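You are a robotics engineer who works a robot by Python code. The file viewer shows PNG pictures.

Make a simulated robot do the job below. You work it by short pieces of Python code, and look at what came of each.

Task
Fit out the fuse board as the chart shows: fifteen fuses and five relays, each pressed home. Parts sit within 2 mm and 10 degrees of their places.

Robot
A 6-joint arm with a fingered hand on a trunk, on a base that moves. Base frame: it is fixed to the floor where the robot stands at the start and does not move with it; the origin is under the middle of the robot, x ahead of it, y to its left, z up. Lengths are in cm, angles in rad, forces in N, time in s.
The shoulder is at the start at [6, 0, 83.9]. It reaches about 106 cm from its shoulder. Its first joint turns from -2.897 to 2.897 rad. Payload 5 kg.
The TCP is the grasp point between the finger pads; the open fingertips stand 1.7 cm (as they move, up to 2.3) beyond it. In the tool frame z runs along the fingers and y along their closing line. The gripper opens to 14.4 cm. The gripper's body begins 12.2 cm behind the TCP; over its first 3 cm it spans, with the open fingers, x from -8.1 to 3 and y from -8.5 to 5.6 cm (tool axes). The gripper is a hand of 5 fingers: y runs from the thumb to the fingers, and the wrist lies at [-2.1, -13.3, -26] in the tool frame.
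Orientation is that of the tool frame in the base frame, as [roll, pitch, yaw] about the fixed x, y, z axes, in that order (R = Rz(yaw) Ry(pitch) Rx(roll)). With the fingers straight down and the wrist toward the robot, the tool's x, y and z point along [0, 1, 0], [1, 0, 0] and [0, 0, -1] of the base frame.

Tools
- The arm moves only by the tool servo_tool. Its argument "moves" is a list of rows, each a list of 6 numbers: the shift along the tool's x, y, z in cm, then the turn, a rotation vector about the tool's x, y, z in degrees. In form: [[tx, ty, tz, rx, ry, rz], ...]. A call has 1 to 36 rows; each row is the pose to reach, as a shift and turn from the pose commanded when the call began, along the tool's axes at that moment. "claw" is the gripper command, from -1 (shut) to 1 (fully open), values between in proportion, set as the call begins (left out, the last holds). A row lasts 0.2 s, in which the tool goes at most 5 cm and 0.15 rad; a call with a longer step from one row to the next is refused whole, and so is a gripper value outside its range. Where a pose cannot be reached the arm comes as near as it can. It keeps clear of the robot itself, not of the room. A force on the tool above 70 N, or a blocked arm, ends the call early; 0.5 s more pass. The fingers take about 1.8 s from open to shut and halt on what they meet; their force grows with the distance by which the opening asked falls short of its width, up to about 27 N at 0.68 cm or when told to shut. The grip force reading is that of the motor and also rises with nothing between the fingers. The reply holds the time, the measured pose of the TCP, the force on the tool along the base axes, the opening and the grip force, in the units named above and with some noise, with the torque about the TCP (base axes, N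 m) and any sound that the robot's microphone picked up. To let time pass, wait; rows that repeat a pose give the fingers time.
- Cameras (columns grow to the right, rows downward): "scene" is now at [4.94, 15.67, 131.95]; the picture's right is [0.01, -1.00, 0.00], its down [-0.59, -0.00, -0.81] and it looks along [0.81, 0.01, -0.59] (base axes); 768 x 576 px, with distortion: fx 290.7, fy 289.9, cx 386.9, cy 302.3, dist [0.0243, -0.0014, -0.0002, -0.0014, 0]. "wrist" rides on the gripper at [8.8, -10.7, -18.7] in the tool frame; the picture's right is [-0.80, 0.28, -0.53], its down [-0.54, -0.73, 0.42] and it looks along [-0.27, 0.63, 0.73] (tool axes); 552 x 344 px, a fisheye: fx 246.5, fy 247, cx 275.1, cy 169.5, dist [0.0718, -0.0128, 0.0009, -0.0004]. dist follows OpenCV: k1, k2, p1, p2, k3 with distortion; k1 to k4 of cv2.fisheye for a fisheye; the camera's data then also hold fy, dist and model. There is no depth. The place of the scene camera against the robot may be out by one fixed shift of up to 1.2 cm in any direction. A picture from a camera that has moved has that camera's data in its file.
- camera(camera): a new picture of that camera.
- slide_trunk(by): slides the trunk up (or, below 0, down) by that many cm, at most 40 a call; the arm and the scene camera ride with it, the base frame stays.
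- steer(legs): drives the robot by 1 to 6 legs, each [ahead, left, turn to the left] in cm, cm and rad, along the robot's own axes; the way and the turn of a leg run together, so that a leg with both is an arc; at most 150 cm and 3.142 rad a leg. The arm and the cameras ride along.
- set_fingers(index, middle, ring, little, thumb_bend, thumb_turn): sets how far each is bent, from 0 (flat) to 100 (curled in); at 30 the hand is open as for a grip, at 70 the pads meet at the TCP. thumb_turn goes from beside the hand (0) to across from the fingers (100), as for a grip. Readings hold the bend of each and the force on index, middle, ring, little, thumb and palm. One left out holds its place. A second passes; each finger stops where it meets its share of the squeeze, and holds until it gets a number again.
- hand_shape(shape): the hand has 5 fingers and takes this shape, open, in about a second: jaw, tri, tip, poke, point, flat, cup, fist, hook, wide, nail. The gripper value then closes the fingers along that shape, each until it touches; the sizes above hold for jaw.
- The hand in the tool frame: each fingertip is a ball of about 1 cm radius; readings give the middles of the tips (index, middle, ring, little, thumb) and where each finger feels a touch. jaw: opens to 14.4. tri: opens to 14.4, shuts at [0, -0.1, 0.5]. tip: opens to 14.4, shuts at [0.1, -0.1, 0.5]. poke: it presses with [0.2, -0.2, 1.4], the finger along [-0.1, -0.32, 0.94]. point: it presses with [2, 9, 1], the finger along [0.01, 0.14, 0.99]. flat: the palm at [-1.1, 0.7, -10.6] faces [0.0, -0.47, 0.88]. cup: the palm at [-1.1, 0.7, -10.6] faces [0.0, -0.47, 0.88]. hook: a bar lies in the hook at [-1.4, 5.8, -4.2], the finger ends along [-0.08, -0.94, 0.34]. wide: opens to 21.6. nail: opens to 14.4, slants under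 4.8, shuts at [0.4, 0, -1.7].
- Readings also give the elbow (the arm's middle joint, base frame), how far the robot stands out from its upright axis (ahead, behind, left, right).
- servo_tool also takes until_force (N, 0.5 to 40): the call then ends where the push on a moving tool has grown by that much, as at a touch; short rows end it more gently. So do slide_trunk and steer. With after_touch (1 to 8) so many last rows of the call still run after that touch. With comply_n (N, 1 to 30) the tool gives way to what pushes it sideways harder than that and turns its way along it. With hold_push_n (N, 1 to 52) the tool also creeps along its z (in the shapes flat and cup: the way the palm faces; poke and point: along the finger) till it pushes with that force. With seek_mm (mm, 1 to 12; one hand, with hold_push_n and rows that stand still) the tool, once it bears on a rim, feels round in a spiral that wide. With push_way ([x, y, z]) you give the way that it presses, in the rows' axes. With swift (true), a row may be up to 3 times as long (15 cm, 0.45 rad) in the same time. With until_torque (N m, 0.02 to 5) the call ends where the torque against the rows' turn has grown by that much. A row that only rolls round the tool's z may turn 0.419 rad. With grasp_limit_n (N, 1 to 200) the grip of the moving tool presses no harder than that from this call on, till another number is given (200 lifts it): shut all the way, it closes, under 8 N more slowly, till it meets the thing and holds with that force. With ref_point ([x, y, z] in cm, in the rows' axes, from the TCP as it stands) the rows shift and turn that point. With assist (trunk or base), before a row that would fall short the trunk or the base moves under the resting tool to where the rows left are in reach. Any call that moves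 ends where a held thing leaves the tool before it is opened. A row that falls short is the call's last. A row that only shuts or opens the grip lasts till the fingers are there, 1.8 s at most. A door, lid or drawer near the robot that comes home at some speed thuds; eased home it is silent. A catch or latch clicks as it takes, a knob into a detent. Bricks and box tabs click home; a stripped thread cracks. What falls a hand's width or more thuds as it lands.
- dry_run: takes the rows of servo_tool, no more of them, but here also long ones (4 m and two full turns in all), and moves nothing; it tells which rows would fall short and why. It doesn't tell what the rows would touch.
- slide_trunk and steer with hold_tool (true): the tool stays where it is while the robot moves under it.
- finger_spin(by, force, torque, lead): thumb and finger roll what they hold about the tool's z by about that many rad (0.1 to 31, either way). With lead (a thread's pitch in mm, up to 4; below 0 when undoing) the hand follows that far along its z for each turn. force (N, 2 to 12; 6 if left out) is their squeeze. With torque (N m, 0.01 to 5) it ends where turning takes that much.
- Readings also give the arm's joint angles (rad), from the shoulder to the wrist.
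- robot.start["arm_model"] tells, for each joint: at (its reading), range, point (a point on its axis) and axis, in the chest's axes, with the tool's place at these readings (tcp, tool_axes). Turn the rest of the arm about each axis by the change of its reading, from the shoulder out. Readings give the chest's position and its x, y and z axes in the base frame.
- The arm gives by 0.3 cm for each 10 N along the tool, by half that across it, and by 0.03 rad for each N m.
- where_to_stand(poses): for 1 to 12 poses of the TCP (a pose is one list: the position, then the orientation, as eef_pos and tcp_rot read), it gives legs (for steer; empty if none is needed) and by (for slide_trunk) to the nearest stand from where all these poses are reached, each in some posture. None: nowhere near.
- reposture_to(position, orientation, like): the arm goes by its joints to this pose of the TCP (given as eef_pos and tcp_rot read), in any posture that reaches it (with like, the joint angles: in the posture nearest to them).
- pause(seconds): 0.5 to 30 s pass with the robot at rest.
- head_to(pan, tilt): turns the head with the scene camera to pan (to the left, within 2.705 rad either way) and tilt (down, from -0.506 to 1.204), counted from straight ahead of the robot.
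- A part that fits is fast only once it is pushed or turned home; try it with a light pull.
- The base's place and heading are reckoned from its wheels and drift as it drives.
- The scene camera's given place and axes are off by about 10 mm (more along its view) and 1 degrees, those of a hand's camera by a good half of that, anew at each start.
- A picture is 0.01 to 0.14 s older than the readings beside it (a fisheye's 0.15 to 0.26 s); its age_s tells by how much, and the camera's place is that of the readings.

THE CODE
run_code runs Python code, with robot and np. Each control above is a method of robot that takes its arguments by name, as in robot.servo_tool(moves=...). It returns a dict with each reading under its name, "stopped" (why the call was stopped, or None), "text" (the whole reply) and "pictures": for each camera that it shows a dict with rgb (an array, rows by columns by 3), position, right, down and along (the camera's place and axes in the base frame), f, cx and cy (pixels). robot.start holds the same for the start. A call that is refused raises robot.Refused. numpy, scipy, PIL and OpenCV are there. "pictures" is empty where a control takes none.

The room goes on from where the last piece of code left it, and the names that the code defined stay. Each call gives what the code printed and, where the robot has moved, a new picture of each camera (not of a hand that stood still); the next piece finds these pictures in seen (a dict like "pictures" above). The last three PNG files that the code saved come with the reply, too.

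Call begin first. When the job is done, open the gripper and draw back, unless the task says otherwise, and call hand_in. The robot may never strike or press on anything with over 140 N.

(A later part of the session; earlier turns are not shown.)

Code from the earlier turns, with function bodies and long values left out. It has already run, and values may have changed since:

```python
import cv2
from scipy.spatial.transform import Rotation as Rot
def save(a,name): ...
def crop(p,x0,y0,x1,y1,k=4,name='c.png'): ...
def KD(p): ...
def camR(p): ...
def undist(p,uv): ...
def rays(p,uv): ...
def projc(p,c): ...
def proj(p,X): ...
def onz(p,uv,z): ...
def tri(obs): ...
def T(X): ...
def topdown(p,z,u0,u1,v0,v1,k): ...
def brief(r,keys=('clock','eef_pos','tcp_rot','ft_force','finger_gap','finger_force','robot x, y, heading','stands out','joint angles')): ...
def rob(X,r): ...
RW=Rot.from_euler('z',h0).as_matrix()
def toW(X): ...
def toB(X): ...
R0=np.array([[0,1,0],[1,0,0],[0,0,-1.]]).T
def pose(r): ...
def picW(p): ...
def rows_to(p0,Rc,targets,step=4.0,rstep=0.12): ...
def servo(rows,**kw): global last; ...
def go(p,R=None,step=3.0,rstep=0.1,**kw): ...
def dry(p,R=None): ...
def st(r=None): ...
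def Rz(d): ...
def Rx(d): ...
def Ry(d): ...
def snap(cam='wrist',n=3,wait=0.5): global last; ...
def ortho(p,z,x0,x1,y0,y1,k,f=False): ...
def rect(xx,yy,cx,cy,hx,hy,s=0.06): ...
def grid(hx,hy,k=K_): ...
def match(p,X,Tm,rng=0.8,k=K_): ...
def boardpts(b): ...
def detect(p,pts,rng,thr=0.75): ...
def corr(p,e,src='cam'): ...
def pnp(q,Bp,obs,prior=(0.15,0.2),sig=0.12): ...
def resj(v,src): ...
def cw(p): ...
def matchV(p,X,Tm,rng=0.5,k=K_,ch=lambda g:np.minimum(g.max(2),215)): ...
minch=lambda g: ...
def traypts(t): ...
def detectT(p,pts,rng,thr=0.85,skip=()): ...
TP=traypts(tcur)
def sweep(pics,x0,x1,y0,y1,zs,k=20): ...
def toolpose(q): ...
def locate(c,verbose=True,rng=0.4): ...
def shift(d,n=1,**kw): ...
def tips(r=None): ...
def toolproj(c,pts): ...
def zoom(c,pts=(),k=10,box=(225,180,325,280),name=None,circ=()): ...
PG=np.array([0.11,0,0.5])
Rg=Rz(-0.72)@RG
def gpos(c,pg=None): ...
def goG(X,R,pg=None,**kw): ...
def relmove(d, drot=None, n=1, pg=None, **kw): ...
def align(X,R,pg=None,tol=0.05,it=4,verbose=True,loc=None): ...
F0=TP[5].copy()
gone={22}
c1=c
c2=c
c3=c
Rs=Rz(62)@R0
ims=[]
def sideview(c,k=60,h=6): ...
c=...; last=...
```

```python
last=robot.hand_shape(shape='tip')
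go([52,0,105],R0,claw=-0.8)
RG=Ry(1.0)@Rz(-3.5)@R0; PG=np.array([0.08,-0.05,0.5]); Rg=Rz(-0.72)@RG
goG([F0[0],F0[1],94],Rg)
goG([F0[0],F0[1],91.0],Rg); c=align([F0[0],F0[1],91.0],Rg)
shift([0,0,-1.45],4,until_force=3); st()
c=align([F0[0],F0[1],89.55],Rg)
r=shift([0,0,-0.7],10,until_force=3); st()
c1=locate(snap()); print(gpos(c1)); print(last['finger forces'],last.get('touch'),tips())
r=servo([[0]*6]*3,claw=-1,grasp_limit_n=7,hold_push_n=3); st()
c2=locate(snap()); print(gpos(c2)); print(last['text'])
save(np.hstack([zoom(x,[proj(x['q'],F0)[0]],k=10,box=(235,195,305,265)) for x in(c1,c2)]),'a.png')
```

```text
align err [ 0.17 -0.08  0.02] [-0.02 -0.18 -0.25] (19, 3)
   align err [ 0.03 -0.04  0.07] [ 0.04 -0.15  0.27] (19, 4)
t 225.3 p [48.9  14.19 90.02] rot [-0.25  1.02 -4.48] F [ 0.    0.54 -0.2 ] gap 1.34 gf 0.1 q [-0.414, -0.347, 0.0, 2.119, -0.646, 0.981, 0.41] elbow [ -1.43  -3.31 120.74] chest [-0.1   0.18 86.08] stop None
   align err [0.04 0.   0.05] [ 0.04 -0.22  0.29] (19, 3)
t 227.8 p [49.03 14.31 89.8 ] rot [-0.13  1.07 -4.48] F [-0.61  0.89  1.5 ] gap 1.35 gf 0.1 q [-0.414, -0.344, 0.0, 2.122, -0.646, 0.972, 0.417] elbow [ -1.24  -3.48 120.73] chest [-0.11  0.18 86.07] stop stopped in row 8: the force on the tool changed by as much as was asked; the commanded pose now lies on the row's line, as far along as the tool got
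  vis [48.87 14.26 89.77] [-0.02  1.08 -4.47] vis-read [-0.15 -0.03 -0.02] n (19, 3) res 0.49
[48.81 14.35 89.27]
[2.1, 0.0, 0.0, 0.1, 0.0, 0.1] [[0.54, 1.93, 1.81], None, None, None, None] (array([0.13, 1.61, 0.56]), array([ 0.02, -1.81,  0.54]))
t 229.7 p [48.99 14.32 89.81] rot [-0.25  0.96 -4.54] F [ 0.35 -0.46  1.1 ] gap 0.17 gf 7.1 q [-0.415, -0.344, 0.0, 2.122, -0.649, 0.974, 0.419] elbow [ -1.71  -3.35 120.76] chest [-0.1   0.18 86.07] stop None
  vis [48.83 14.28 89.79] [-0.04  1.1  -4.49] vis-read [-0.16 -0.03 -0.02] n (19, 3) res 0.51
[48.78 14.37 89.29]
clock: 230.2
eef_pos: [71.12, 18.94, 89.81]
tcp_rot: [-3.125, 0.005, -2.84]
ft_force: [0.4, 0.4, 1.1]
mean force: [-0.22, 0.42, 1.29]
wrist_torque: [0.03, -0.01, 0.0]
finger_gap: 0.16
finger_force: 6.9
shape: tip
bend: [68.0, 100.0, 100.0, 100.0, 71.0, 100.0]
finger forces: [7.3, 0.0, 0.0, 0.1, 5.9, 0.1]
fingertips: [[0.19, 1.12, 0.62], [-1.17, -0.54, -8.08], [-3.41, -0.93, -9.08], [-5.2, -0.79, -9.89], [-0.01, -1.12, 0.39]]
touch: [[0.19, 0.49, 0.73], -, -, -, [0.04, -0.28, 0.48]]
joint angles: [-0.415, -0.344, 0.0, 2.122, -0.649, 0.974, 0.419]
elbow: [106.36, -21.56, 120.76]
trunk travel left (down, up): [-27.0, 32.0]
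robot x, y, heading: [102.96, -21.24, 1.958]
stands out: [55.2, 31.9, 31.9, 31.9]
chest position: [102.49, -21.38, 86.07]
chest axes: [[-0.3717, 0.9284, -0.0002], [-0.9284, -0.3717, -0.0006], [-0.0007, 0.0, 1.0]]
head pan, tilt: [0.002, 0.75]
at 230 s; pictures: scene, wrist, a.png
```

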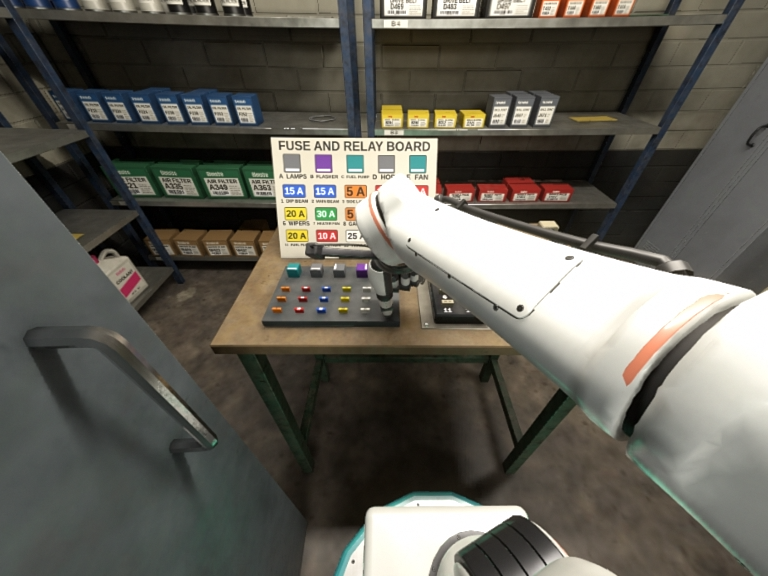

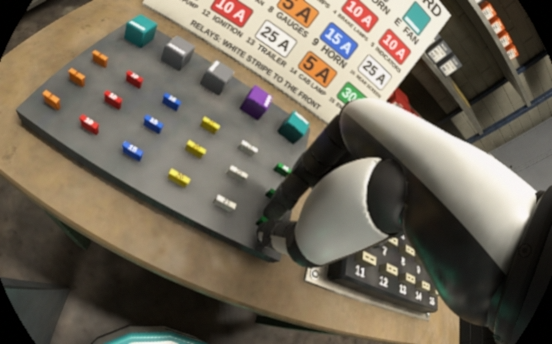

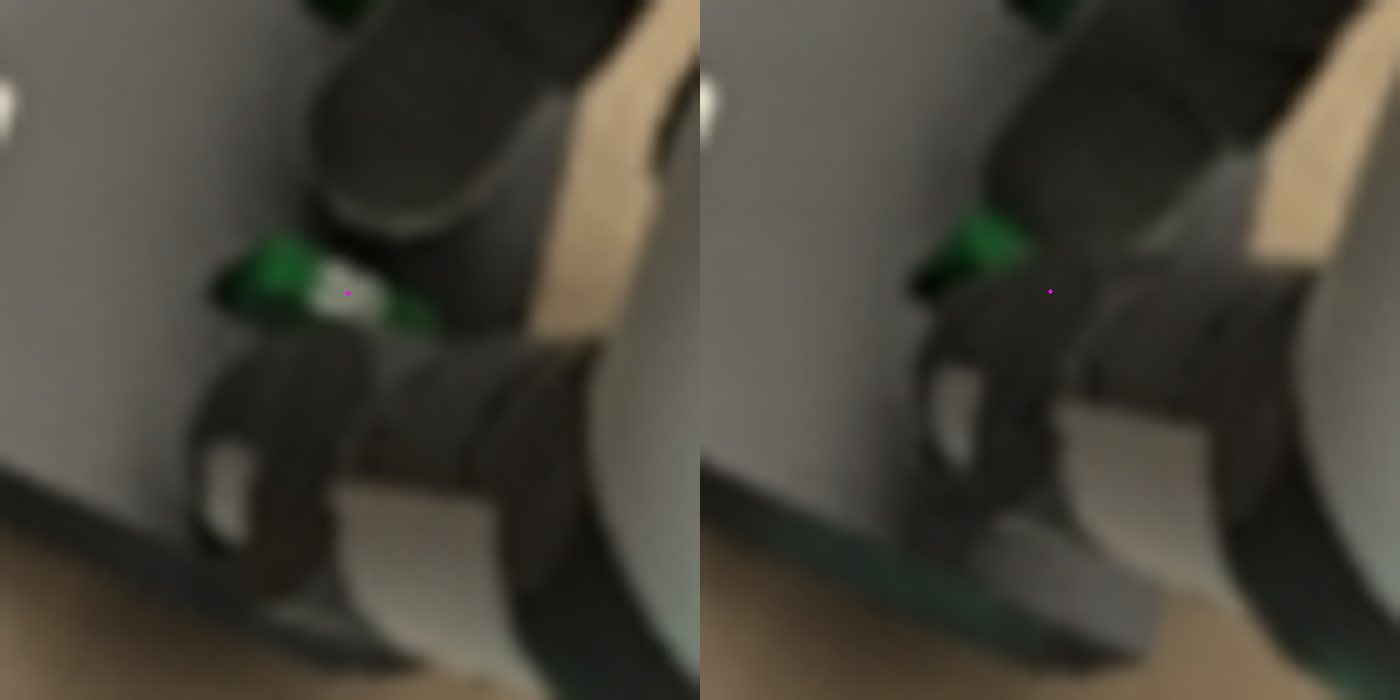

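```python
for i in range(3):
    shift([0,0,0.4],2); st(); print('  ',last['finger forces'],last.get('touch'))
shift([0,0,3],3); gone.add(5)
c3=locate(snap()); print(last['finger forces'],last.get('touch'),tips())
goG([50,8,96],Rg); c4=snap(); 
go([52,0,105],R0); go([36,-2,122],Rs); st(); print(last['finger forces'],last.get('touch'),tips())
cs=snap('scene',4)
save(np.hstack([zoom(x,k=10,box=(235,195,305,265)) for x in(c3,c4)]),'a.png')
save(sideview(cs,k=90,h=5)[400:],'b.png')
```

```text
t 230.8 p [48.82 14.33 90.17] rot [-0.25  0.96 -4.54] F [ 0.13  0.06 -0.4 ] gap 0.16 gf 7.1 q [-0.417, -0.346, 0.0, 2.114, -0.649, 0.986, 0.412] elbow [ -1.51  -3.59 120.56] chest [-0.1   0.18 86.07] stop None
   [6.4, 0.0, 0.1, 0.1, 5.8, 0.0] [[0.11, 0.3, 0.57], None, None, None, [0.0, -0.19, 0.47]]
t 231.7 p [48.9  14.3  90.61] rot [-0.19  1.02 -4.48] F [-0.65  0.26 -0.8 ] gap 0.16 gf 7.1 q [-0.417, -0.347, 0.0, 2.107, -0.649, 0.997, 0.401] elbow [ -1.63  -3.15 120.48] chest [-0.1   0.18 86.07] stop None
   [6.2, 0.1, 0.0, 0.0, 6.1, 0.0] [[0.02, 0.33, 0.67], None, None, None, [0.12, -0.17, 0.5]]
t 232.3 p [48.87 14.33 90.95] rot [-0.24  1.08 -4.54] F [ 0.87 -0.24  0.4 ] gap 0.16 gf 6.5 q [-0.417, -0.347, 0.0, 2.096, -0.649, 1.007, 0.394] elbow [ -1.63  -3.15 120.48] chest [-0.1   0.18 86.08] stop None
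   [6.1, 0.0, 0.1, 0.0, 6.1, 0.1] [[0.18, 0.29, 0.65], None, None, None, [0.1, -0.28, 0.58]]
  vis [48.86 14.36 94.04] [-0.11  1.12 -4.47] vis-read [-0.07 -0.01  0.06] n (19, 4) res 0.53
[6.3, 0.1, 0.0, 0.0, 6.1, 0.1] [[0.11, 0.34, 0.59], None, None, None, [0.13, -0.2, 0.47]] (array([0.19, 1.12, 0.62]), array([-0.01, -1.12,  0.39]))
t 239.8 p [ 36.09  -1.82 121.91] rot [-0.07 -0.   61.98] F [ 0.89  0.07 -0.5 ] gap 0.11 gf 7.1 q [0.518, -0.171, 0.0, 1.143, -0.527, 2.836, -2.477] elbow [  4.11   0.74 121.61] chest [-0.1   0.15 86.07] stop None
[5.5, 0.0, 0.1, 0.1, 5.8, 0.0] [[0.09, 0.29, 0.78], None, None, None, [0.09, -0.18, 0.55]] (array([0.19, 0.99, 0.63]), array([ 0.02, -1.03,  0.43]))
at 240 s; pictures: scene, wrist, a.png, b.png
```

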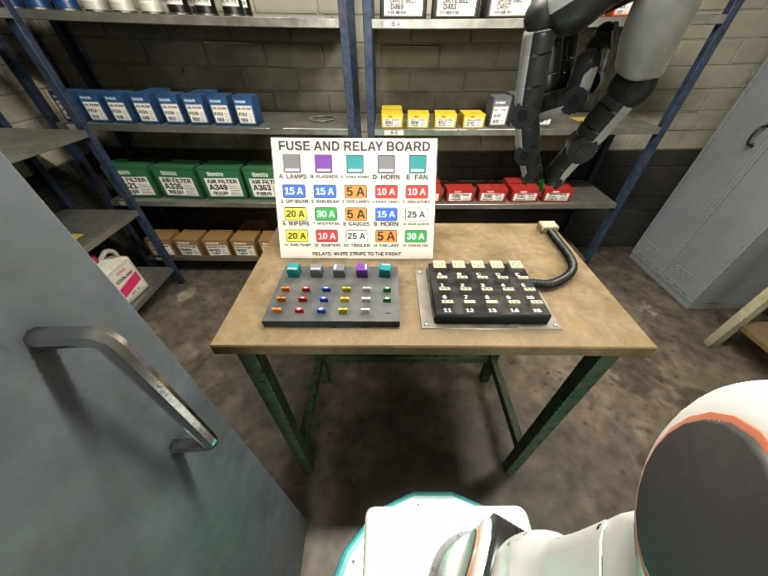

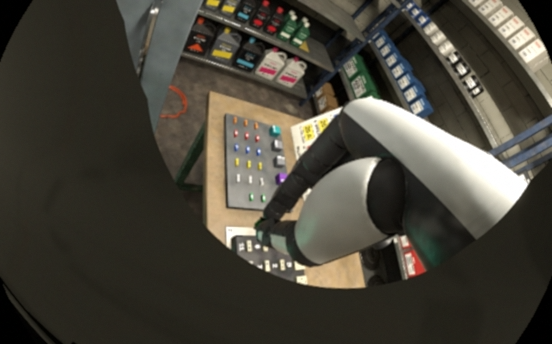

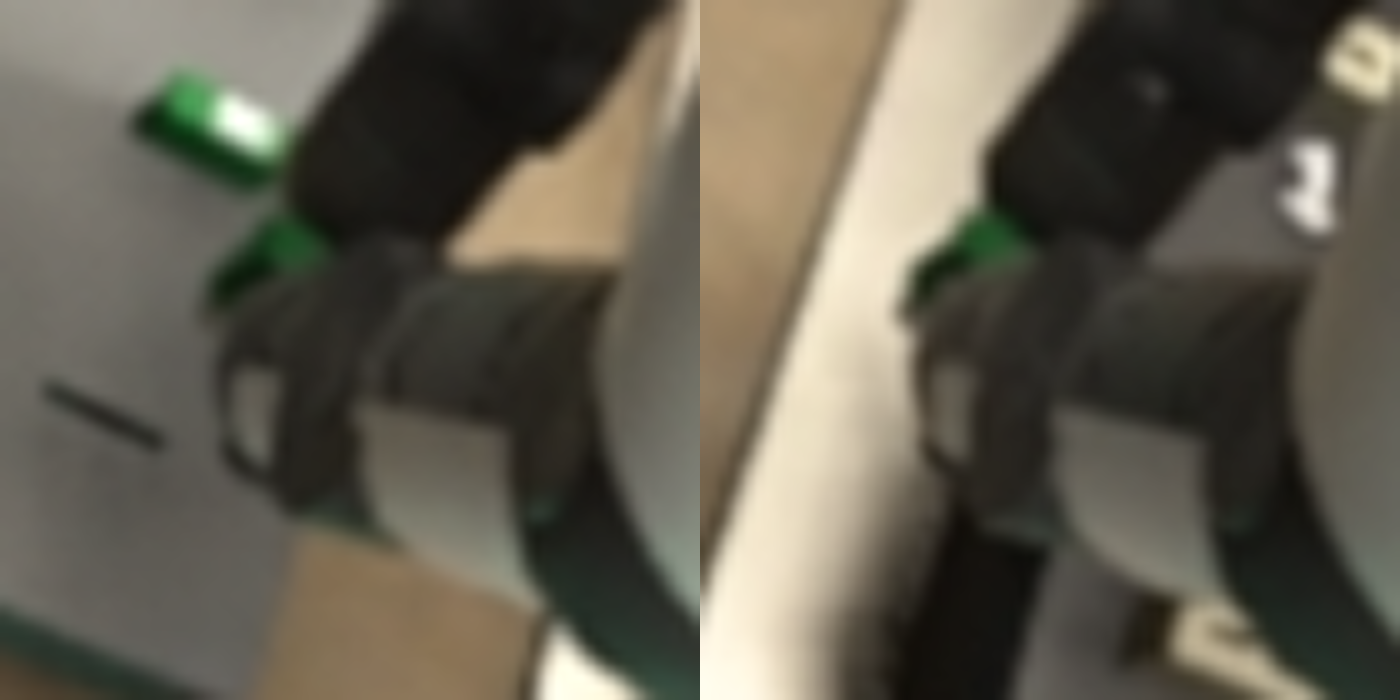

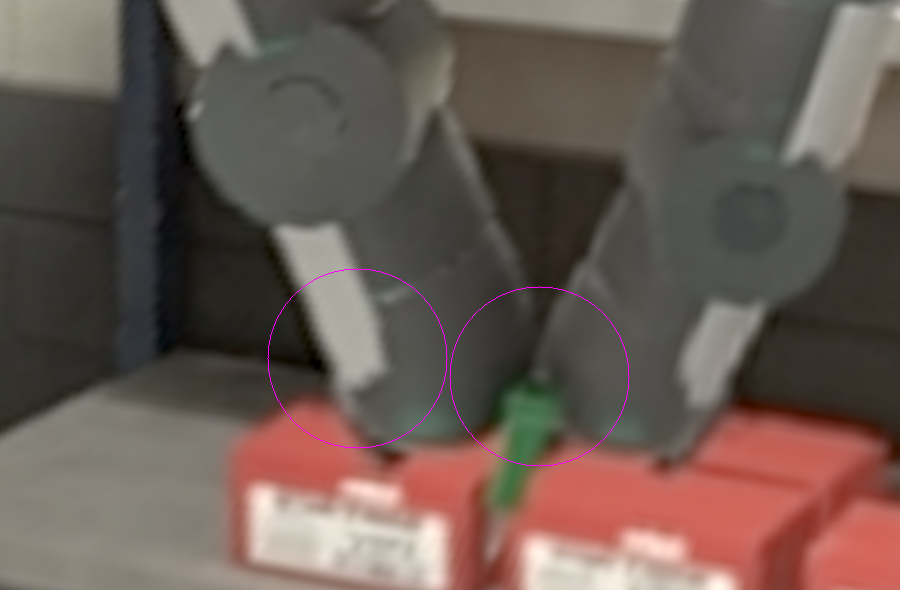

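```python
go([50,2,106],R0)
RH=Ry(-5.5)@Rz(-4.0)@R0; Rh=Rz(-0.72)@RH; PG=np.array([0.1,0.06,0.52])
goG([48.4,14.26,94],Rh)
goG([48.4,14.26,90.7],Rh)
c=locate(snap(n=2)); print(gpos(c)); st(); print(last['finger forces'],last.get('touch'),tips())
def boxpts(cen,R,h):
    s=np.array([[a,b,d] for a in(-1,1) for b in(-1,1) for d in(-1,1)])*h
    return s@R.T+cen
EDG=[(0,1),(2,3),(4,5),(6,7),(0,2),(1,3),(4,6),(5,7),(0,4),(1,5),(2,6),(3,7)]
def drawfuse(a,q,top,R,box,k):
    for cen,h,col in((top-R[:,2]*0.615,[0.27,0.97,0.615],(255,0,255)),(top-R[:,2]*1.555,[0.04,0.72,0.325],(0,255,255))):
        uv=(proj(q,boxpts(cen,R,np.array(h)))-box[:2]+0.5)*k
        for i,j in EDG: cv2.line(a,tuple(uv[i].astype(int)),tuple(uv[j].astype(int)),col,1,cv2.LINE_AA)
    return a
def gam(a,g=0.6): return (255*(a/255.)**g).astype(np.uint8)
bx=(245,205,285,245)
a=gam(zoom(c,k=20,box=bx)); top=c['vp']+c['vR']@[0.0,0.05,0.62]
b=drawfuse(a.copy(),c['q'],top,Ry(8.5),np.array(bx),20)
save(np.hstack([a,b]),'a.png')
```

```text
STOPPED stopped in row 5: the held thing left the tool; the commanded pose is now the measured one
  vis [ 42.34   3.63 110.47] [ 0.13 -1.23 29.03] vis-read [-0.08 -0.03  0.09] n (15, 0) res 0.59
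[ 42.35   3.75 109.95]
t 243.7 p [ 42.42   3.66 110.38] rot [ 0.2  -1.24 29.15] F [-0.24  0.2  -0.2 ] gap 0.0 gf 6.4 q [0.19, -0.452, 0.0, 1.703, -0.072, 1.63, -1.162] elbow [ -5.72   2.1  119.61] chest [-0.12  0.17 86.07] stop None
[0.0, 0.0, 0.1, 0.0, 0.0, 0.0] None (array([0.23, 0.79, 0.56]), array([ 0.08, -0.95,  0.36]))
at 244 s; pictures: scene, wrist, a.png
```

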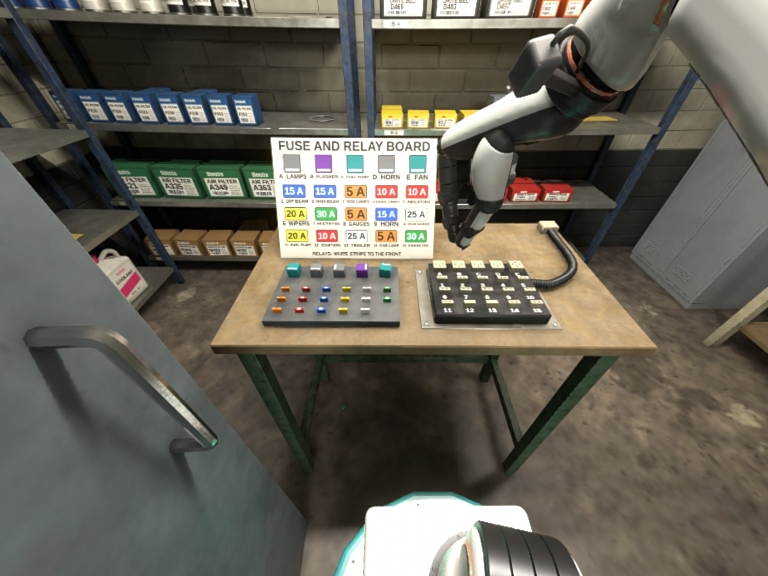

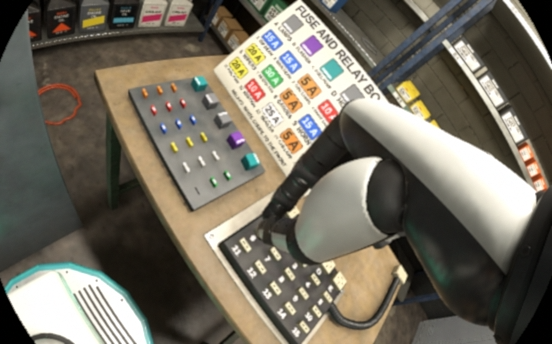

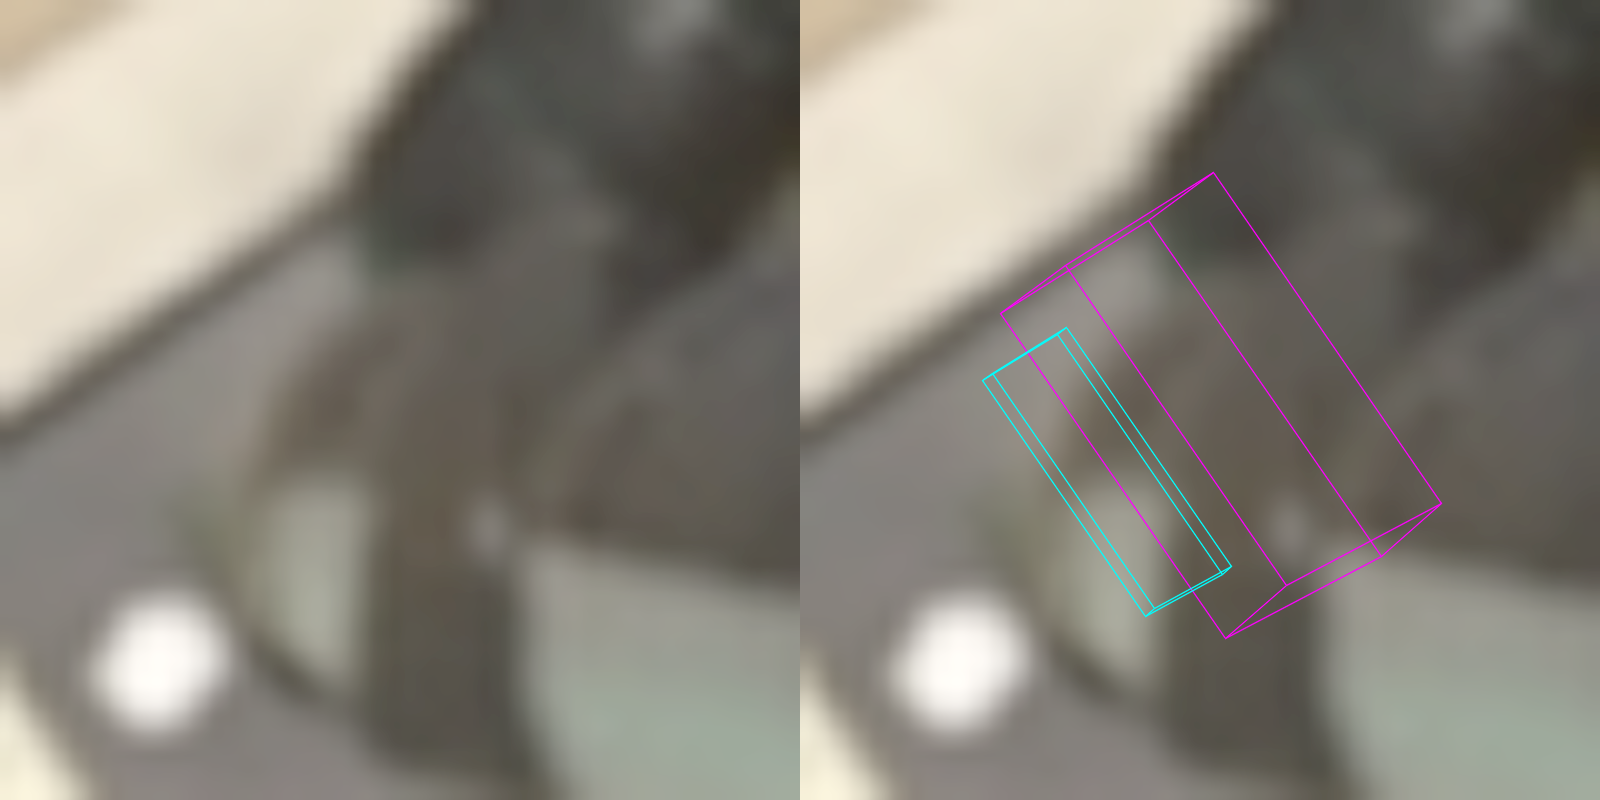

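```python
print(last['text'])
Sf=snap('scene',4); print(onz(Sf,[(344,407)],0.3))
crop(Sf,300,370,400,450,10,'a.png')
print(dry([50,2,106],R0))
print(dry([48.4,14.26,94],Rh))
```

```text
clock: 243.7
eef_pos: [83.46, 16.8, 110.38]
tcp_rot: [3.12, 0.002, -2.252]
ft_force: [-0.1, -0.3, -0.2]
mean force: [0.21, 0.07, 0.13]
wrist_torque: [-0.04, -0.01, 0.0]
finger_gap: 0.0
finger_force: 6.4
shape: tip
bend: [70.0, 100.0, 100.0, 100.0, 70.0, 100.0]
finger forces: [0.0, 0.0, 0.1, 0.0, 0.0, 0.0]
fingertips: [[0.23, 0.79, 0.56], [-1.25, -0.28, -8.32], [-3.6, -0.6, -9.28], [-5.3, -0.87, -9.97], [0.08, -0.95, 0.36]]
joint angles: [0.19, -0.452, 0.0, 1.703, -0.072, 1.63, -1.162]
elbow: [102.8, -27.31, 119.61]
trunk travel left (down, up): [-27.0, 32.0]
robot x, y, heading: [102.96, -21.24, 1.958]
stands out: [49.6, 31.9, 31.9, 31.9]
chest position: [102.51, -21.39, 86.07]
chest axes: [[-0.3717, 0.9284, 0.0], [-0.9284, -0.3717, -0.0004], [-0.0004, -0.0001, 1.0]]
head pan, tilt: [0.002, 0.75]
[[72.28 36.24  0.3 ]]
every row is in reach
fingertips at the last pose, as now bent (base frame): [[81.5, 25.2, 105.5], [83.2, 24.7, 114.3], [85.6, 25.3, 115.3], [87.2, 25.7, 116.0], [82.3, 23.6, 105.6]]
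would fall short: row 1, 2, 3 (row 1: the arm would meet the robot's body; short by 6.8 cm and 0.209 rad; another posture of the arm reaches the last pose; with assist the robot looks for a place from which the rows are in reach)
fingertips at the last pose, as now bent (base frame): [[70.8, 19.2, 93.5], [72.8, 17.8, 102.2], [75.2, 18.1, 103.1], [76.9, 18.3, 103.8], [71.4, 17.6, 93.5]]
at 244 s; pictures: scene, wrist, a.png
```

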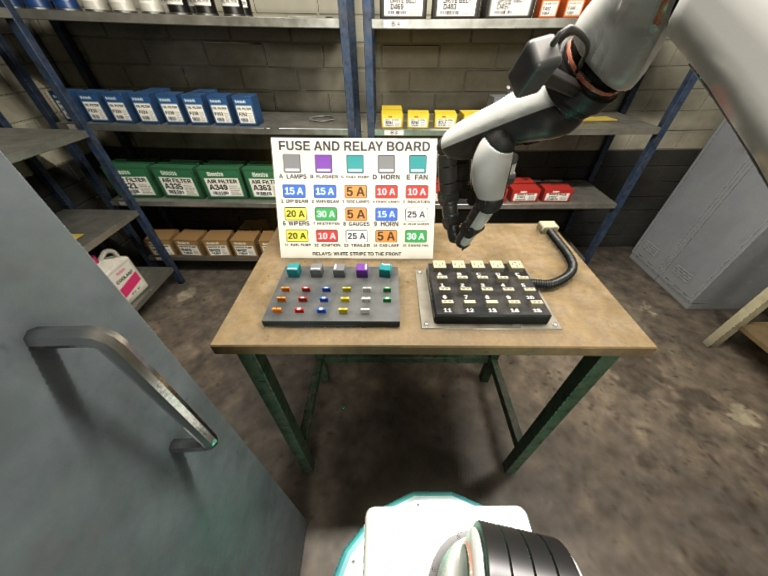

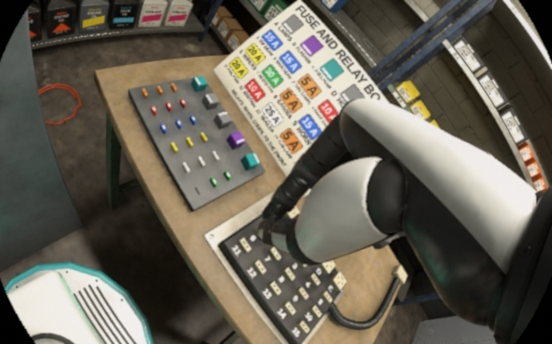

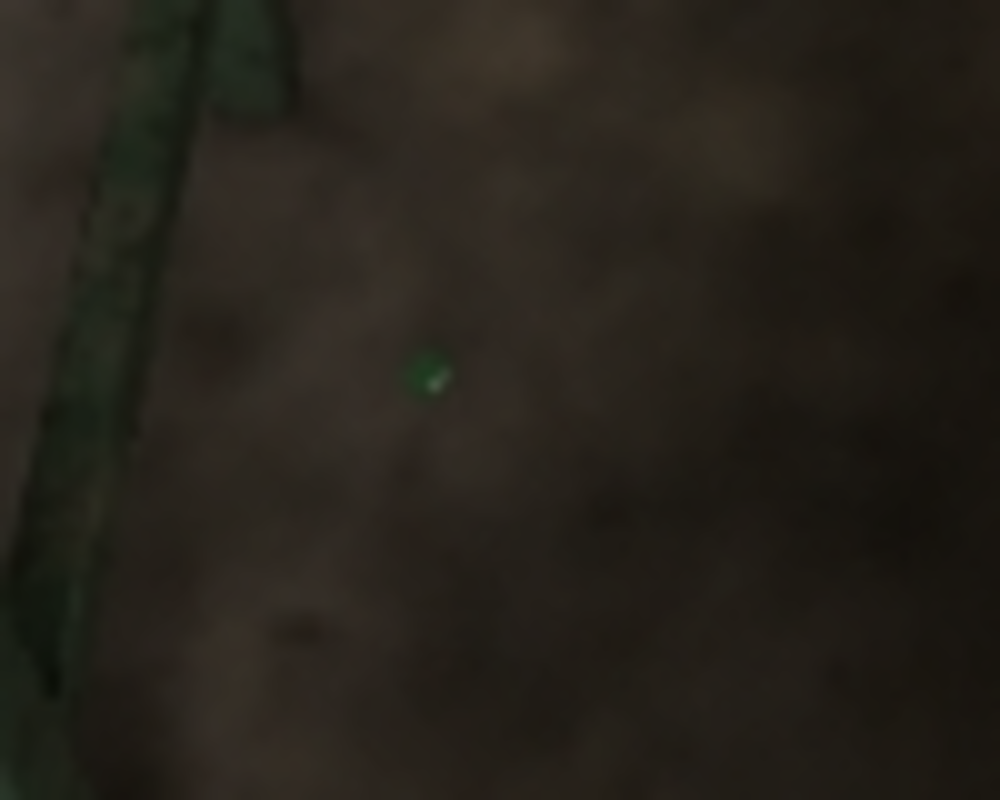

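```python
class Fail(Exception): pass
def go(p,R=None,step=3.0,rstep=0.1,chk=True,**kw):
    p0,Rc=pose(last); R=R0 if R is None else R
    rows=rows_to(p0,Rc,[(p,R)],step,rstep)
    if len(rows)>36: rows=rows_to(p0,Rc,[(p,R)],4.8,0.145)
    r=servo(rows,**kw); p1,R1=pose(r)
    if chk and (r['stopped'] or np.linalg.norm(p1-p)>0.8 or np.linalg.norm(Rot.from_matrix(R1@R.T).as_rotvec())>0.04):
        st(); raise Fail(str(r['stopped'])+' short '+str(p1-p))
    return r
def fs(): 
    t=last.get('touch') or [None]*5
    print('    t',last['clock'],'G',pose(last)[0]+pose(last)[1]@PG,'F',np.array(last.get('mean force',last['ft_force']))@RW,'gap',last['finger_gap'],'gf',last['finger_force'],'ff',last['finger forces'][0],last['finger forces'][4],'touch',t[0],t[4],'tips',last['fingertips'][0],last['fingertips'][4],'' if not last['stopped'] else last['stopped'][:60],[v for k,v in last.items() if 'sound' in k or 'heard' in k])
ZT=87.94
go([52,2,104],R0,claw=-0.85,grasp_limit_n=200)
PG=np.array([0.1,0.08,0.52]); RG=Ry(1.5)@Rz(-4)@R0; Rg=Rz(-0.72)@RG
F0=TP[3].copy()
goG([F0[0]+1,F0[1],95],Rg)
goG([F0[0],F0[1],90.8],Rg); c=align([F0[0],F0[1],90.8],Rg); fs()
shift([0,0,-1.3],3,until_force=3); fs()
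c=align([F0[0],F0[1],89.5],Rg,tol=0.04)
r=shift([0,0,-0.6],6,until_force=3); fs()
c1=locate(snap(n=2)); print(gpos(c1)); fs()
r=shift([0,0,-0.4],6,until_force=5); fs()
c1=locate(snap(n=2)); print(gpos(c1)); fs()
save(zoom(c1,[proj(c1['q'],F0)[0]],k=10,box=(235,195,305,265)),'a.png')
```

```text
align err [ 0.26 -0.1  -0.03] [ 0.11 -0.08  0.12] (12, 1)
   align err [-0.06  0.    0.06] [ 0.14 -0.12  0.14] (11, 3)
   align err [0.01 0.03 0.03] [ 0.13 -0.07  0.14] (12, 2)
    t 252.0 G [48.83 23.72 90.86] F [-0.17  0.09  0.37] gap 0.89 gf 0.1 ff 0.1 0.0 touch None None tips [0.04, 1.46, 0.6] [-0.02, -1.69, 0.55]  []
    t 253.1 G [49.07 23.72 89.63] F [ 0.54 -0.   -1.2 ] gap 0.89 gf 0.1 ff 0.0 0.0 touch None None tips [0.04, 1.46, 0.6] [-0.02, -1.69, 0.55]  []
   align err [-0.12 -0.   -0.07] [ 0.12 -0.14  0.14] (11, 2)
   align err [ 0.06  0.02 -0.02] [ 0.08 -0.14  0.12] (13, 1)
   align err [0.02 0.04 0.05] [ 0.05 -0.22  0.1 ] (13, 2)
   align err [-0.02 -0.05  0.02] [ 0.09 -0.12  0.1 ] (12, 2)
   align err [-0.02 -0.05  0.02] [ 0.09 -0.11  0.1 ] (12, 2)
    t 258.8 G [49.02 23.61 89.4 ] F [ 0.09 -0.04 -0.6 ] gap 0.89 gf 0.1 ff 0.0 0.1 touch None None tips [0.04, 1.46, 0.6] [-0.02, -1.69, 0.55] stopped in row 5: the force on the tool changed by as much a []
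  vis [48.81 23.55 89.86] [-0.12  1.66 -4.84] vis-read [-0.14  0.03 -0.07] n (13, 1) res 0.58
[48.89 23.64 89.34]
    t 259.3 G [49.02 23.61 89.41] F [-0.05  0.09  0.4 ] gap 0.89 gf 0.0 ff 0.0 0.0 touch None None tips [0.04, 1.46, 0.6] [-0.02, -1.69, 0.55]  []
    t 261.0 G [49.05 23.69 89.32] F [-0.33 -0.84  1.2 ] gap 1.12 gf 0.0 ff 0.7 0.0 touch [0.61, 1.75, 1.8] None tips [0.07, 1.53, 0.57] [-0.02, -1.69, 0.55] stopped in row 6: the force on the tool changed by as much a []
  vis [48.86 23.51 89.84] [-0.07  1.41 -4.85] vis-read [-0.11 -0.1  -0.05] n (12, 1) res 0.4
[48.94 23.6  89.32]
    t 261.5 G [49.05 23.7  89.37] F [ 0.12 -0.2   0.8 ] gap 0.82 gf 0.1 ff 1.3 0.0 touch [0.47, 1.75, 1.84] None tips [0.15, 1.52, 0.6] [-0.02, -1.69, 0.55]  []
at 261 s; pictures: scene, wrist, a.png
```

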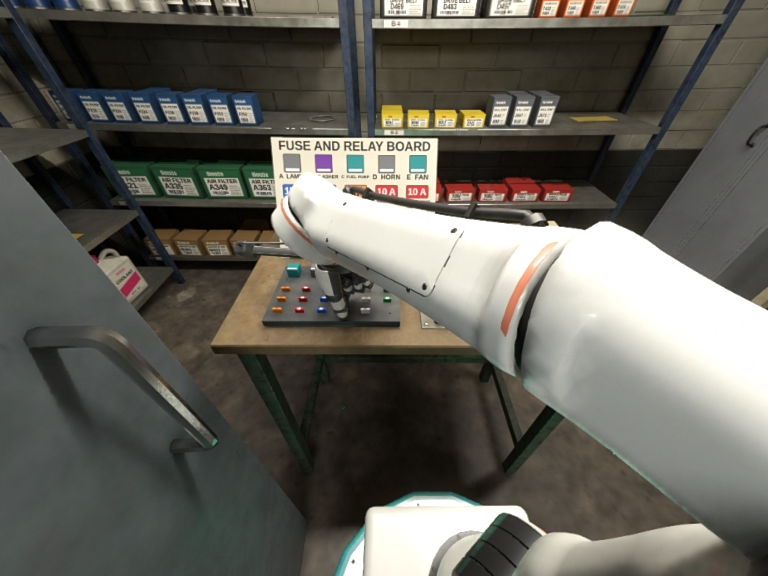

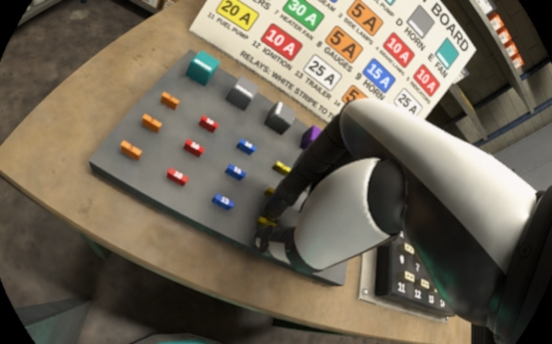

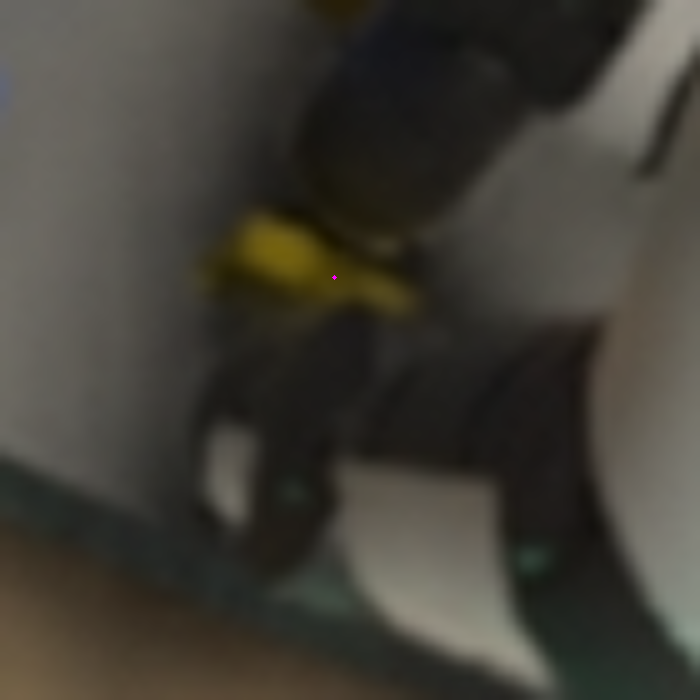

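```python
def path(steps,pg=None,**kw):
    # steps: list of (world shift of pg, world rotvec in deg), each from the pose at the call's start
    p0,Rc=pose(last); pg=PG if pg is None else pg; rows=[]
    for d,rd in steps:
        rv=Rc.T@np.radians(rd); t=Rc.T@np.array(d,float)+pg-Rot.from_rotvec(rv).apply(pg)
        rows.append([float(v) for v in np.r_[t,np.degrees(rv)]])
    return servo(rows,**kw)
path([([-0.07,0.04,0.06],[0,-1.3,0.1])]); c1=locate(snap(n=2)); print(gpos(c1)); fs()
r=servo([[0]*6]*2,claw=-1,grasp_limit_n=4,hold_push_n=3); fs()
w0=picW(robot.camera(camera='wrist')['pictures']['wrist'])
Z=[0,0,0]
r=path([([0,0,0.5],Z),([0,0,0.95],Z),([-0.35,0,0.95],[0,-2.5,0]),([-0.7,0,0.9],[0,-5,0]),([-0.7,0,0.65],[0,-5,0]),([-0.7,0,0.45],[0,-5,0]),([-0.7,0,0.25],[0,-5,0]),([-0.7,0,0.1],[0,-5,0])]); fs()
c2=locate(snap(n=2)); print(gpos(c2)); fs(); gone.add(3)
save(np.hstack([gam(zoom(x,k=14,box=(240,200,290,250))) for x in(c1,w0,c2)]),'a.png')
```

```text
vis [48.69 23.66 89.83] [ 0.24  0.08 -4.89] vis-read [-0.13  0.05 -0.14] n (12, 1) res 0.45
[48.78 23.76 89.31]
    t 262.6 G [48.9  23.71 89.45] F [-0.35  0.16  0.49] gap 0.87 gf 0.0 ff 0.0 0.1 touch None None tips [0.04, 1.5, 0.61] [-0.02, -1.69, 0.55]  []
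    t 264.1 G [48.98 23.7  89.36] F [ 0.03 -0.29  1.89] gap 0.11 gf 4.0 ff 6.1 4.4 touch [0.22, 0.64, 1.01] [0.08, -0.27, 0.48] tips [0.21, 1.06, 0.62] [0.01, -1.21, 0.43]  []
    t 266.0 G [48.31 23.79 89.55] F [-0.06  0.13  2.5 ] gap 0.14 gf 3.7 ff 4.2 4.1 touch [0.09, 0.19, 0.53] [0.12, -0.35, 0.26] tips [0.21, 1.06, 0.62] [0.01, -1.21, 0.43]  []
  vis [47.99 23.6  89.93] [ 0.34 -4.73 -4.99] vis-read [-0.19 -0.1  -0.12] n (13, 1) res 0.59
[48.12 23.7  89.42]
    t 266.5 G [48.31 23.79 89.54] F [0.12 0.51 2.76] gap 0.14 gf 4.3 ff 4.3 4.1 touch [0.12, 0.19, 0.48] [0.06, -0.22, 0.31] tips [0.21, 1.06, 0.62] [0.01, -1.21, 0.43]  []
at 267 s; pictures: scene, wrist
```

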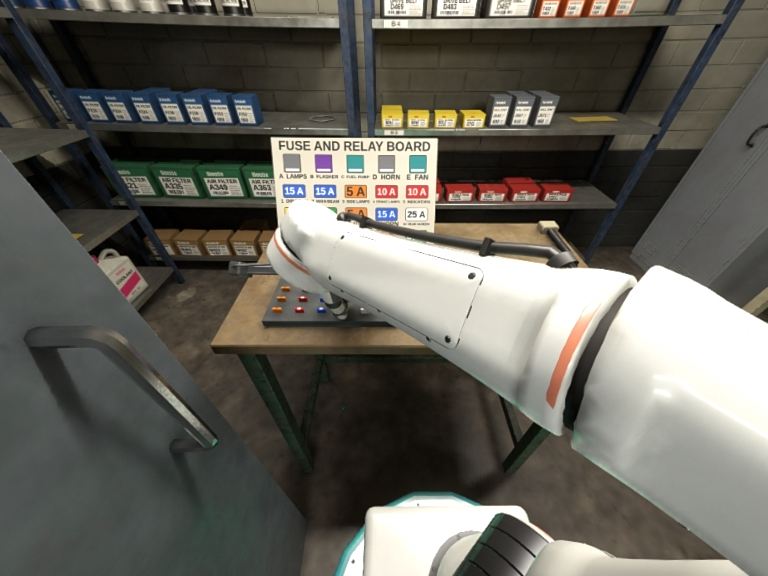

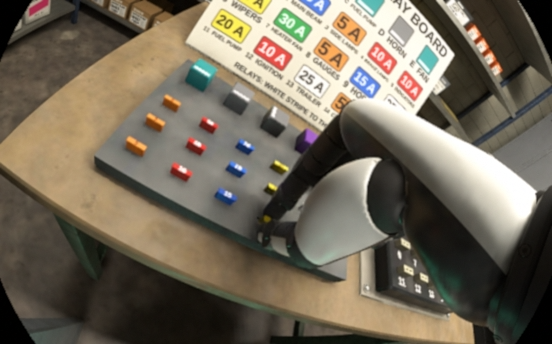

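View /workdir/runs/start0/a.png

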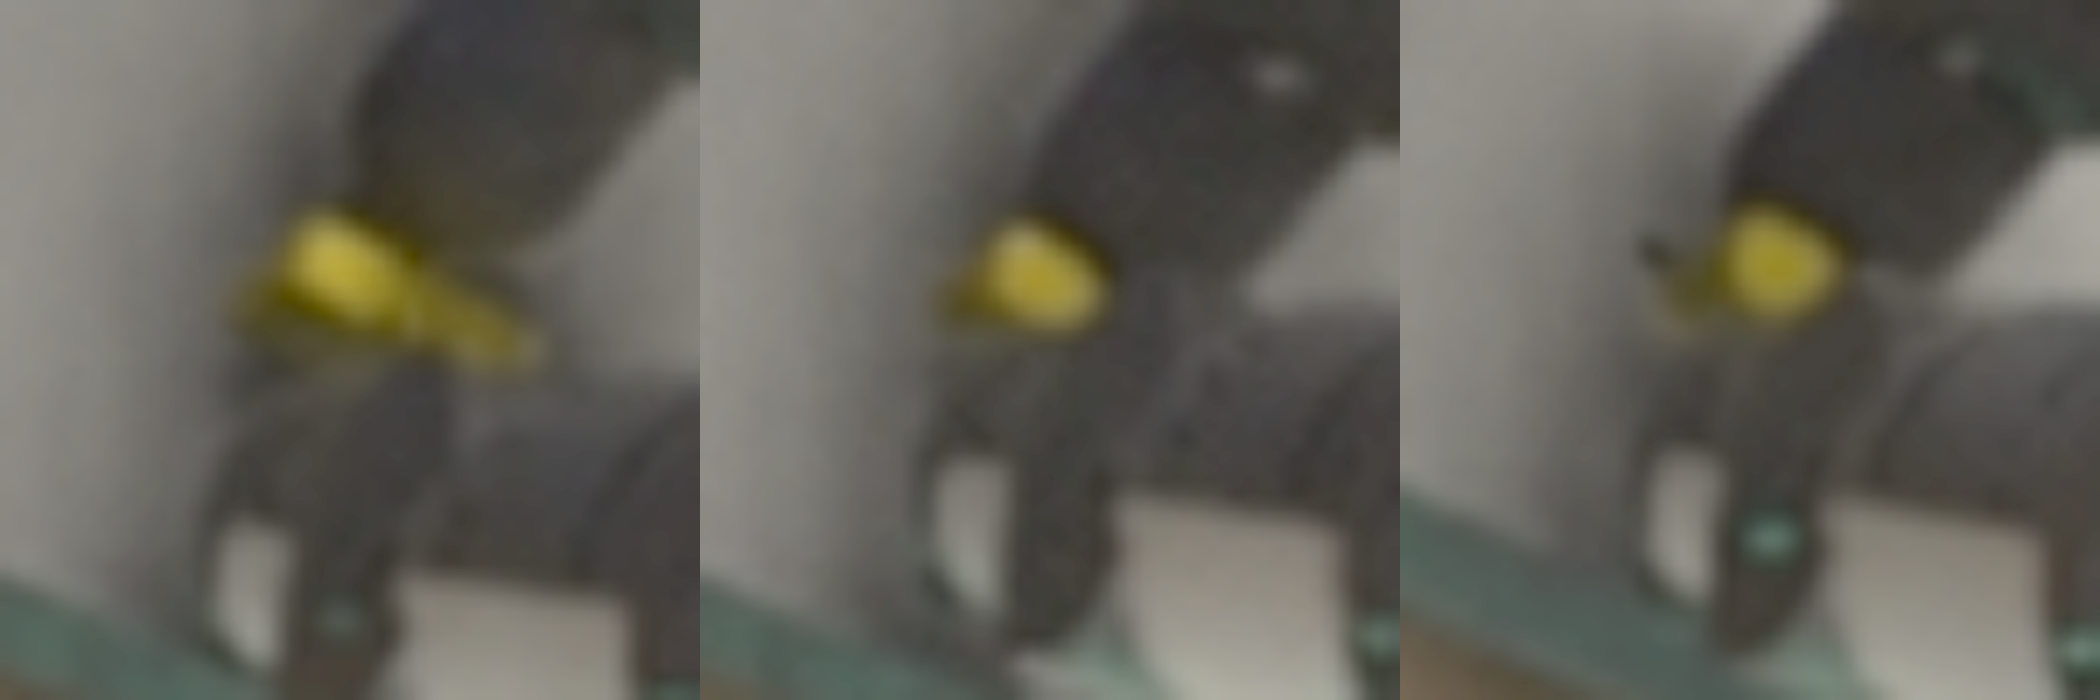

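```python
bx=(245,203,285,243)
a=gam(zoom(c2,k=15,box=bx)); b=drawfuse(a.copy(),c2['q'],np.array([48.03,23.60,ZT+1.92]),np.eye(3),np.array(bx),15)
a1=gam(zoom(c1,k=15,box=bx)); b1=drawfuse(a1.copy(),c1['q'],F0,np.eye(3),np.array(bx),15)
shift([0,0,0.35],2,grasp_limit_n=6); fs()
ims=[]
for i in range(3):
    c=snap(n=3,wait=0.5 if i==0 else 7); fs(); ims.append(gam(zoom(c,k=15,box=bx)))
save(np.vstack([np.hstack([b1,a,b]),np.hstack(ims)]),'a.png')
```

```text
t 267.2 G [48.28 23.74 89.69] F [ 0.3  0.2 -0.4] gap 0.04 gf 5.7 ff 5.5 5.5 touch [0.07, 0.18, 0.37] [0.1, -0.3, 0.39] tips [0.21, 1.06, 0.62] [0.01, -1.21, 0.43]  []
    t 267.7 G [48.3  23.74 89.7 ] F [-0.6   0.47  0.02] gap 0.02 gf 5.6 ff 5.5 5.6 touch [0.1, 0.19, 0.38] [0.09, -0.29, 0.37] tips [0.21, 1.06, 0.62] [0.01, -1.21, 0.43]  []
    t 274.7 G [48.3  23.74 89.7 ] F [ 0.07  0.02 -0.09] gap 0.02 gf 5.8 ff 5.5 5.5 touch [0.06, 0.19, 0.48] [0.05, -0.31, 0.28] tips [0.21, 1.06, 0.62] [0.01, -1.21, 0.43]  []
    t 281.7 G [48.3  23.74 89.7 ] F [-0.   -0.06 -0.06] gap 0.02 gf 5.9 ff 5.5 5.6 touch [0.09, 0.15, 0.51] [0.12, -0.33, 0.39] tips [0.21, 1.06, 0.62] [0.01, -1.21, 0.43]  []
at 282 s; pictures: scene, wrist, a.png
```

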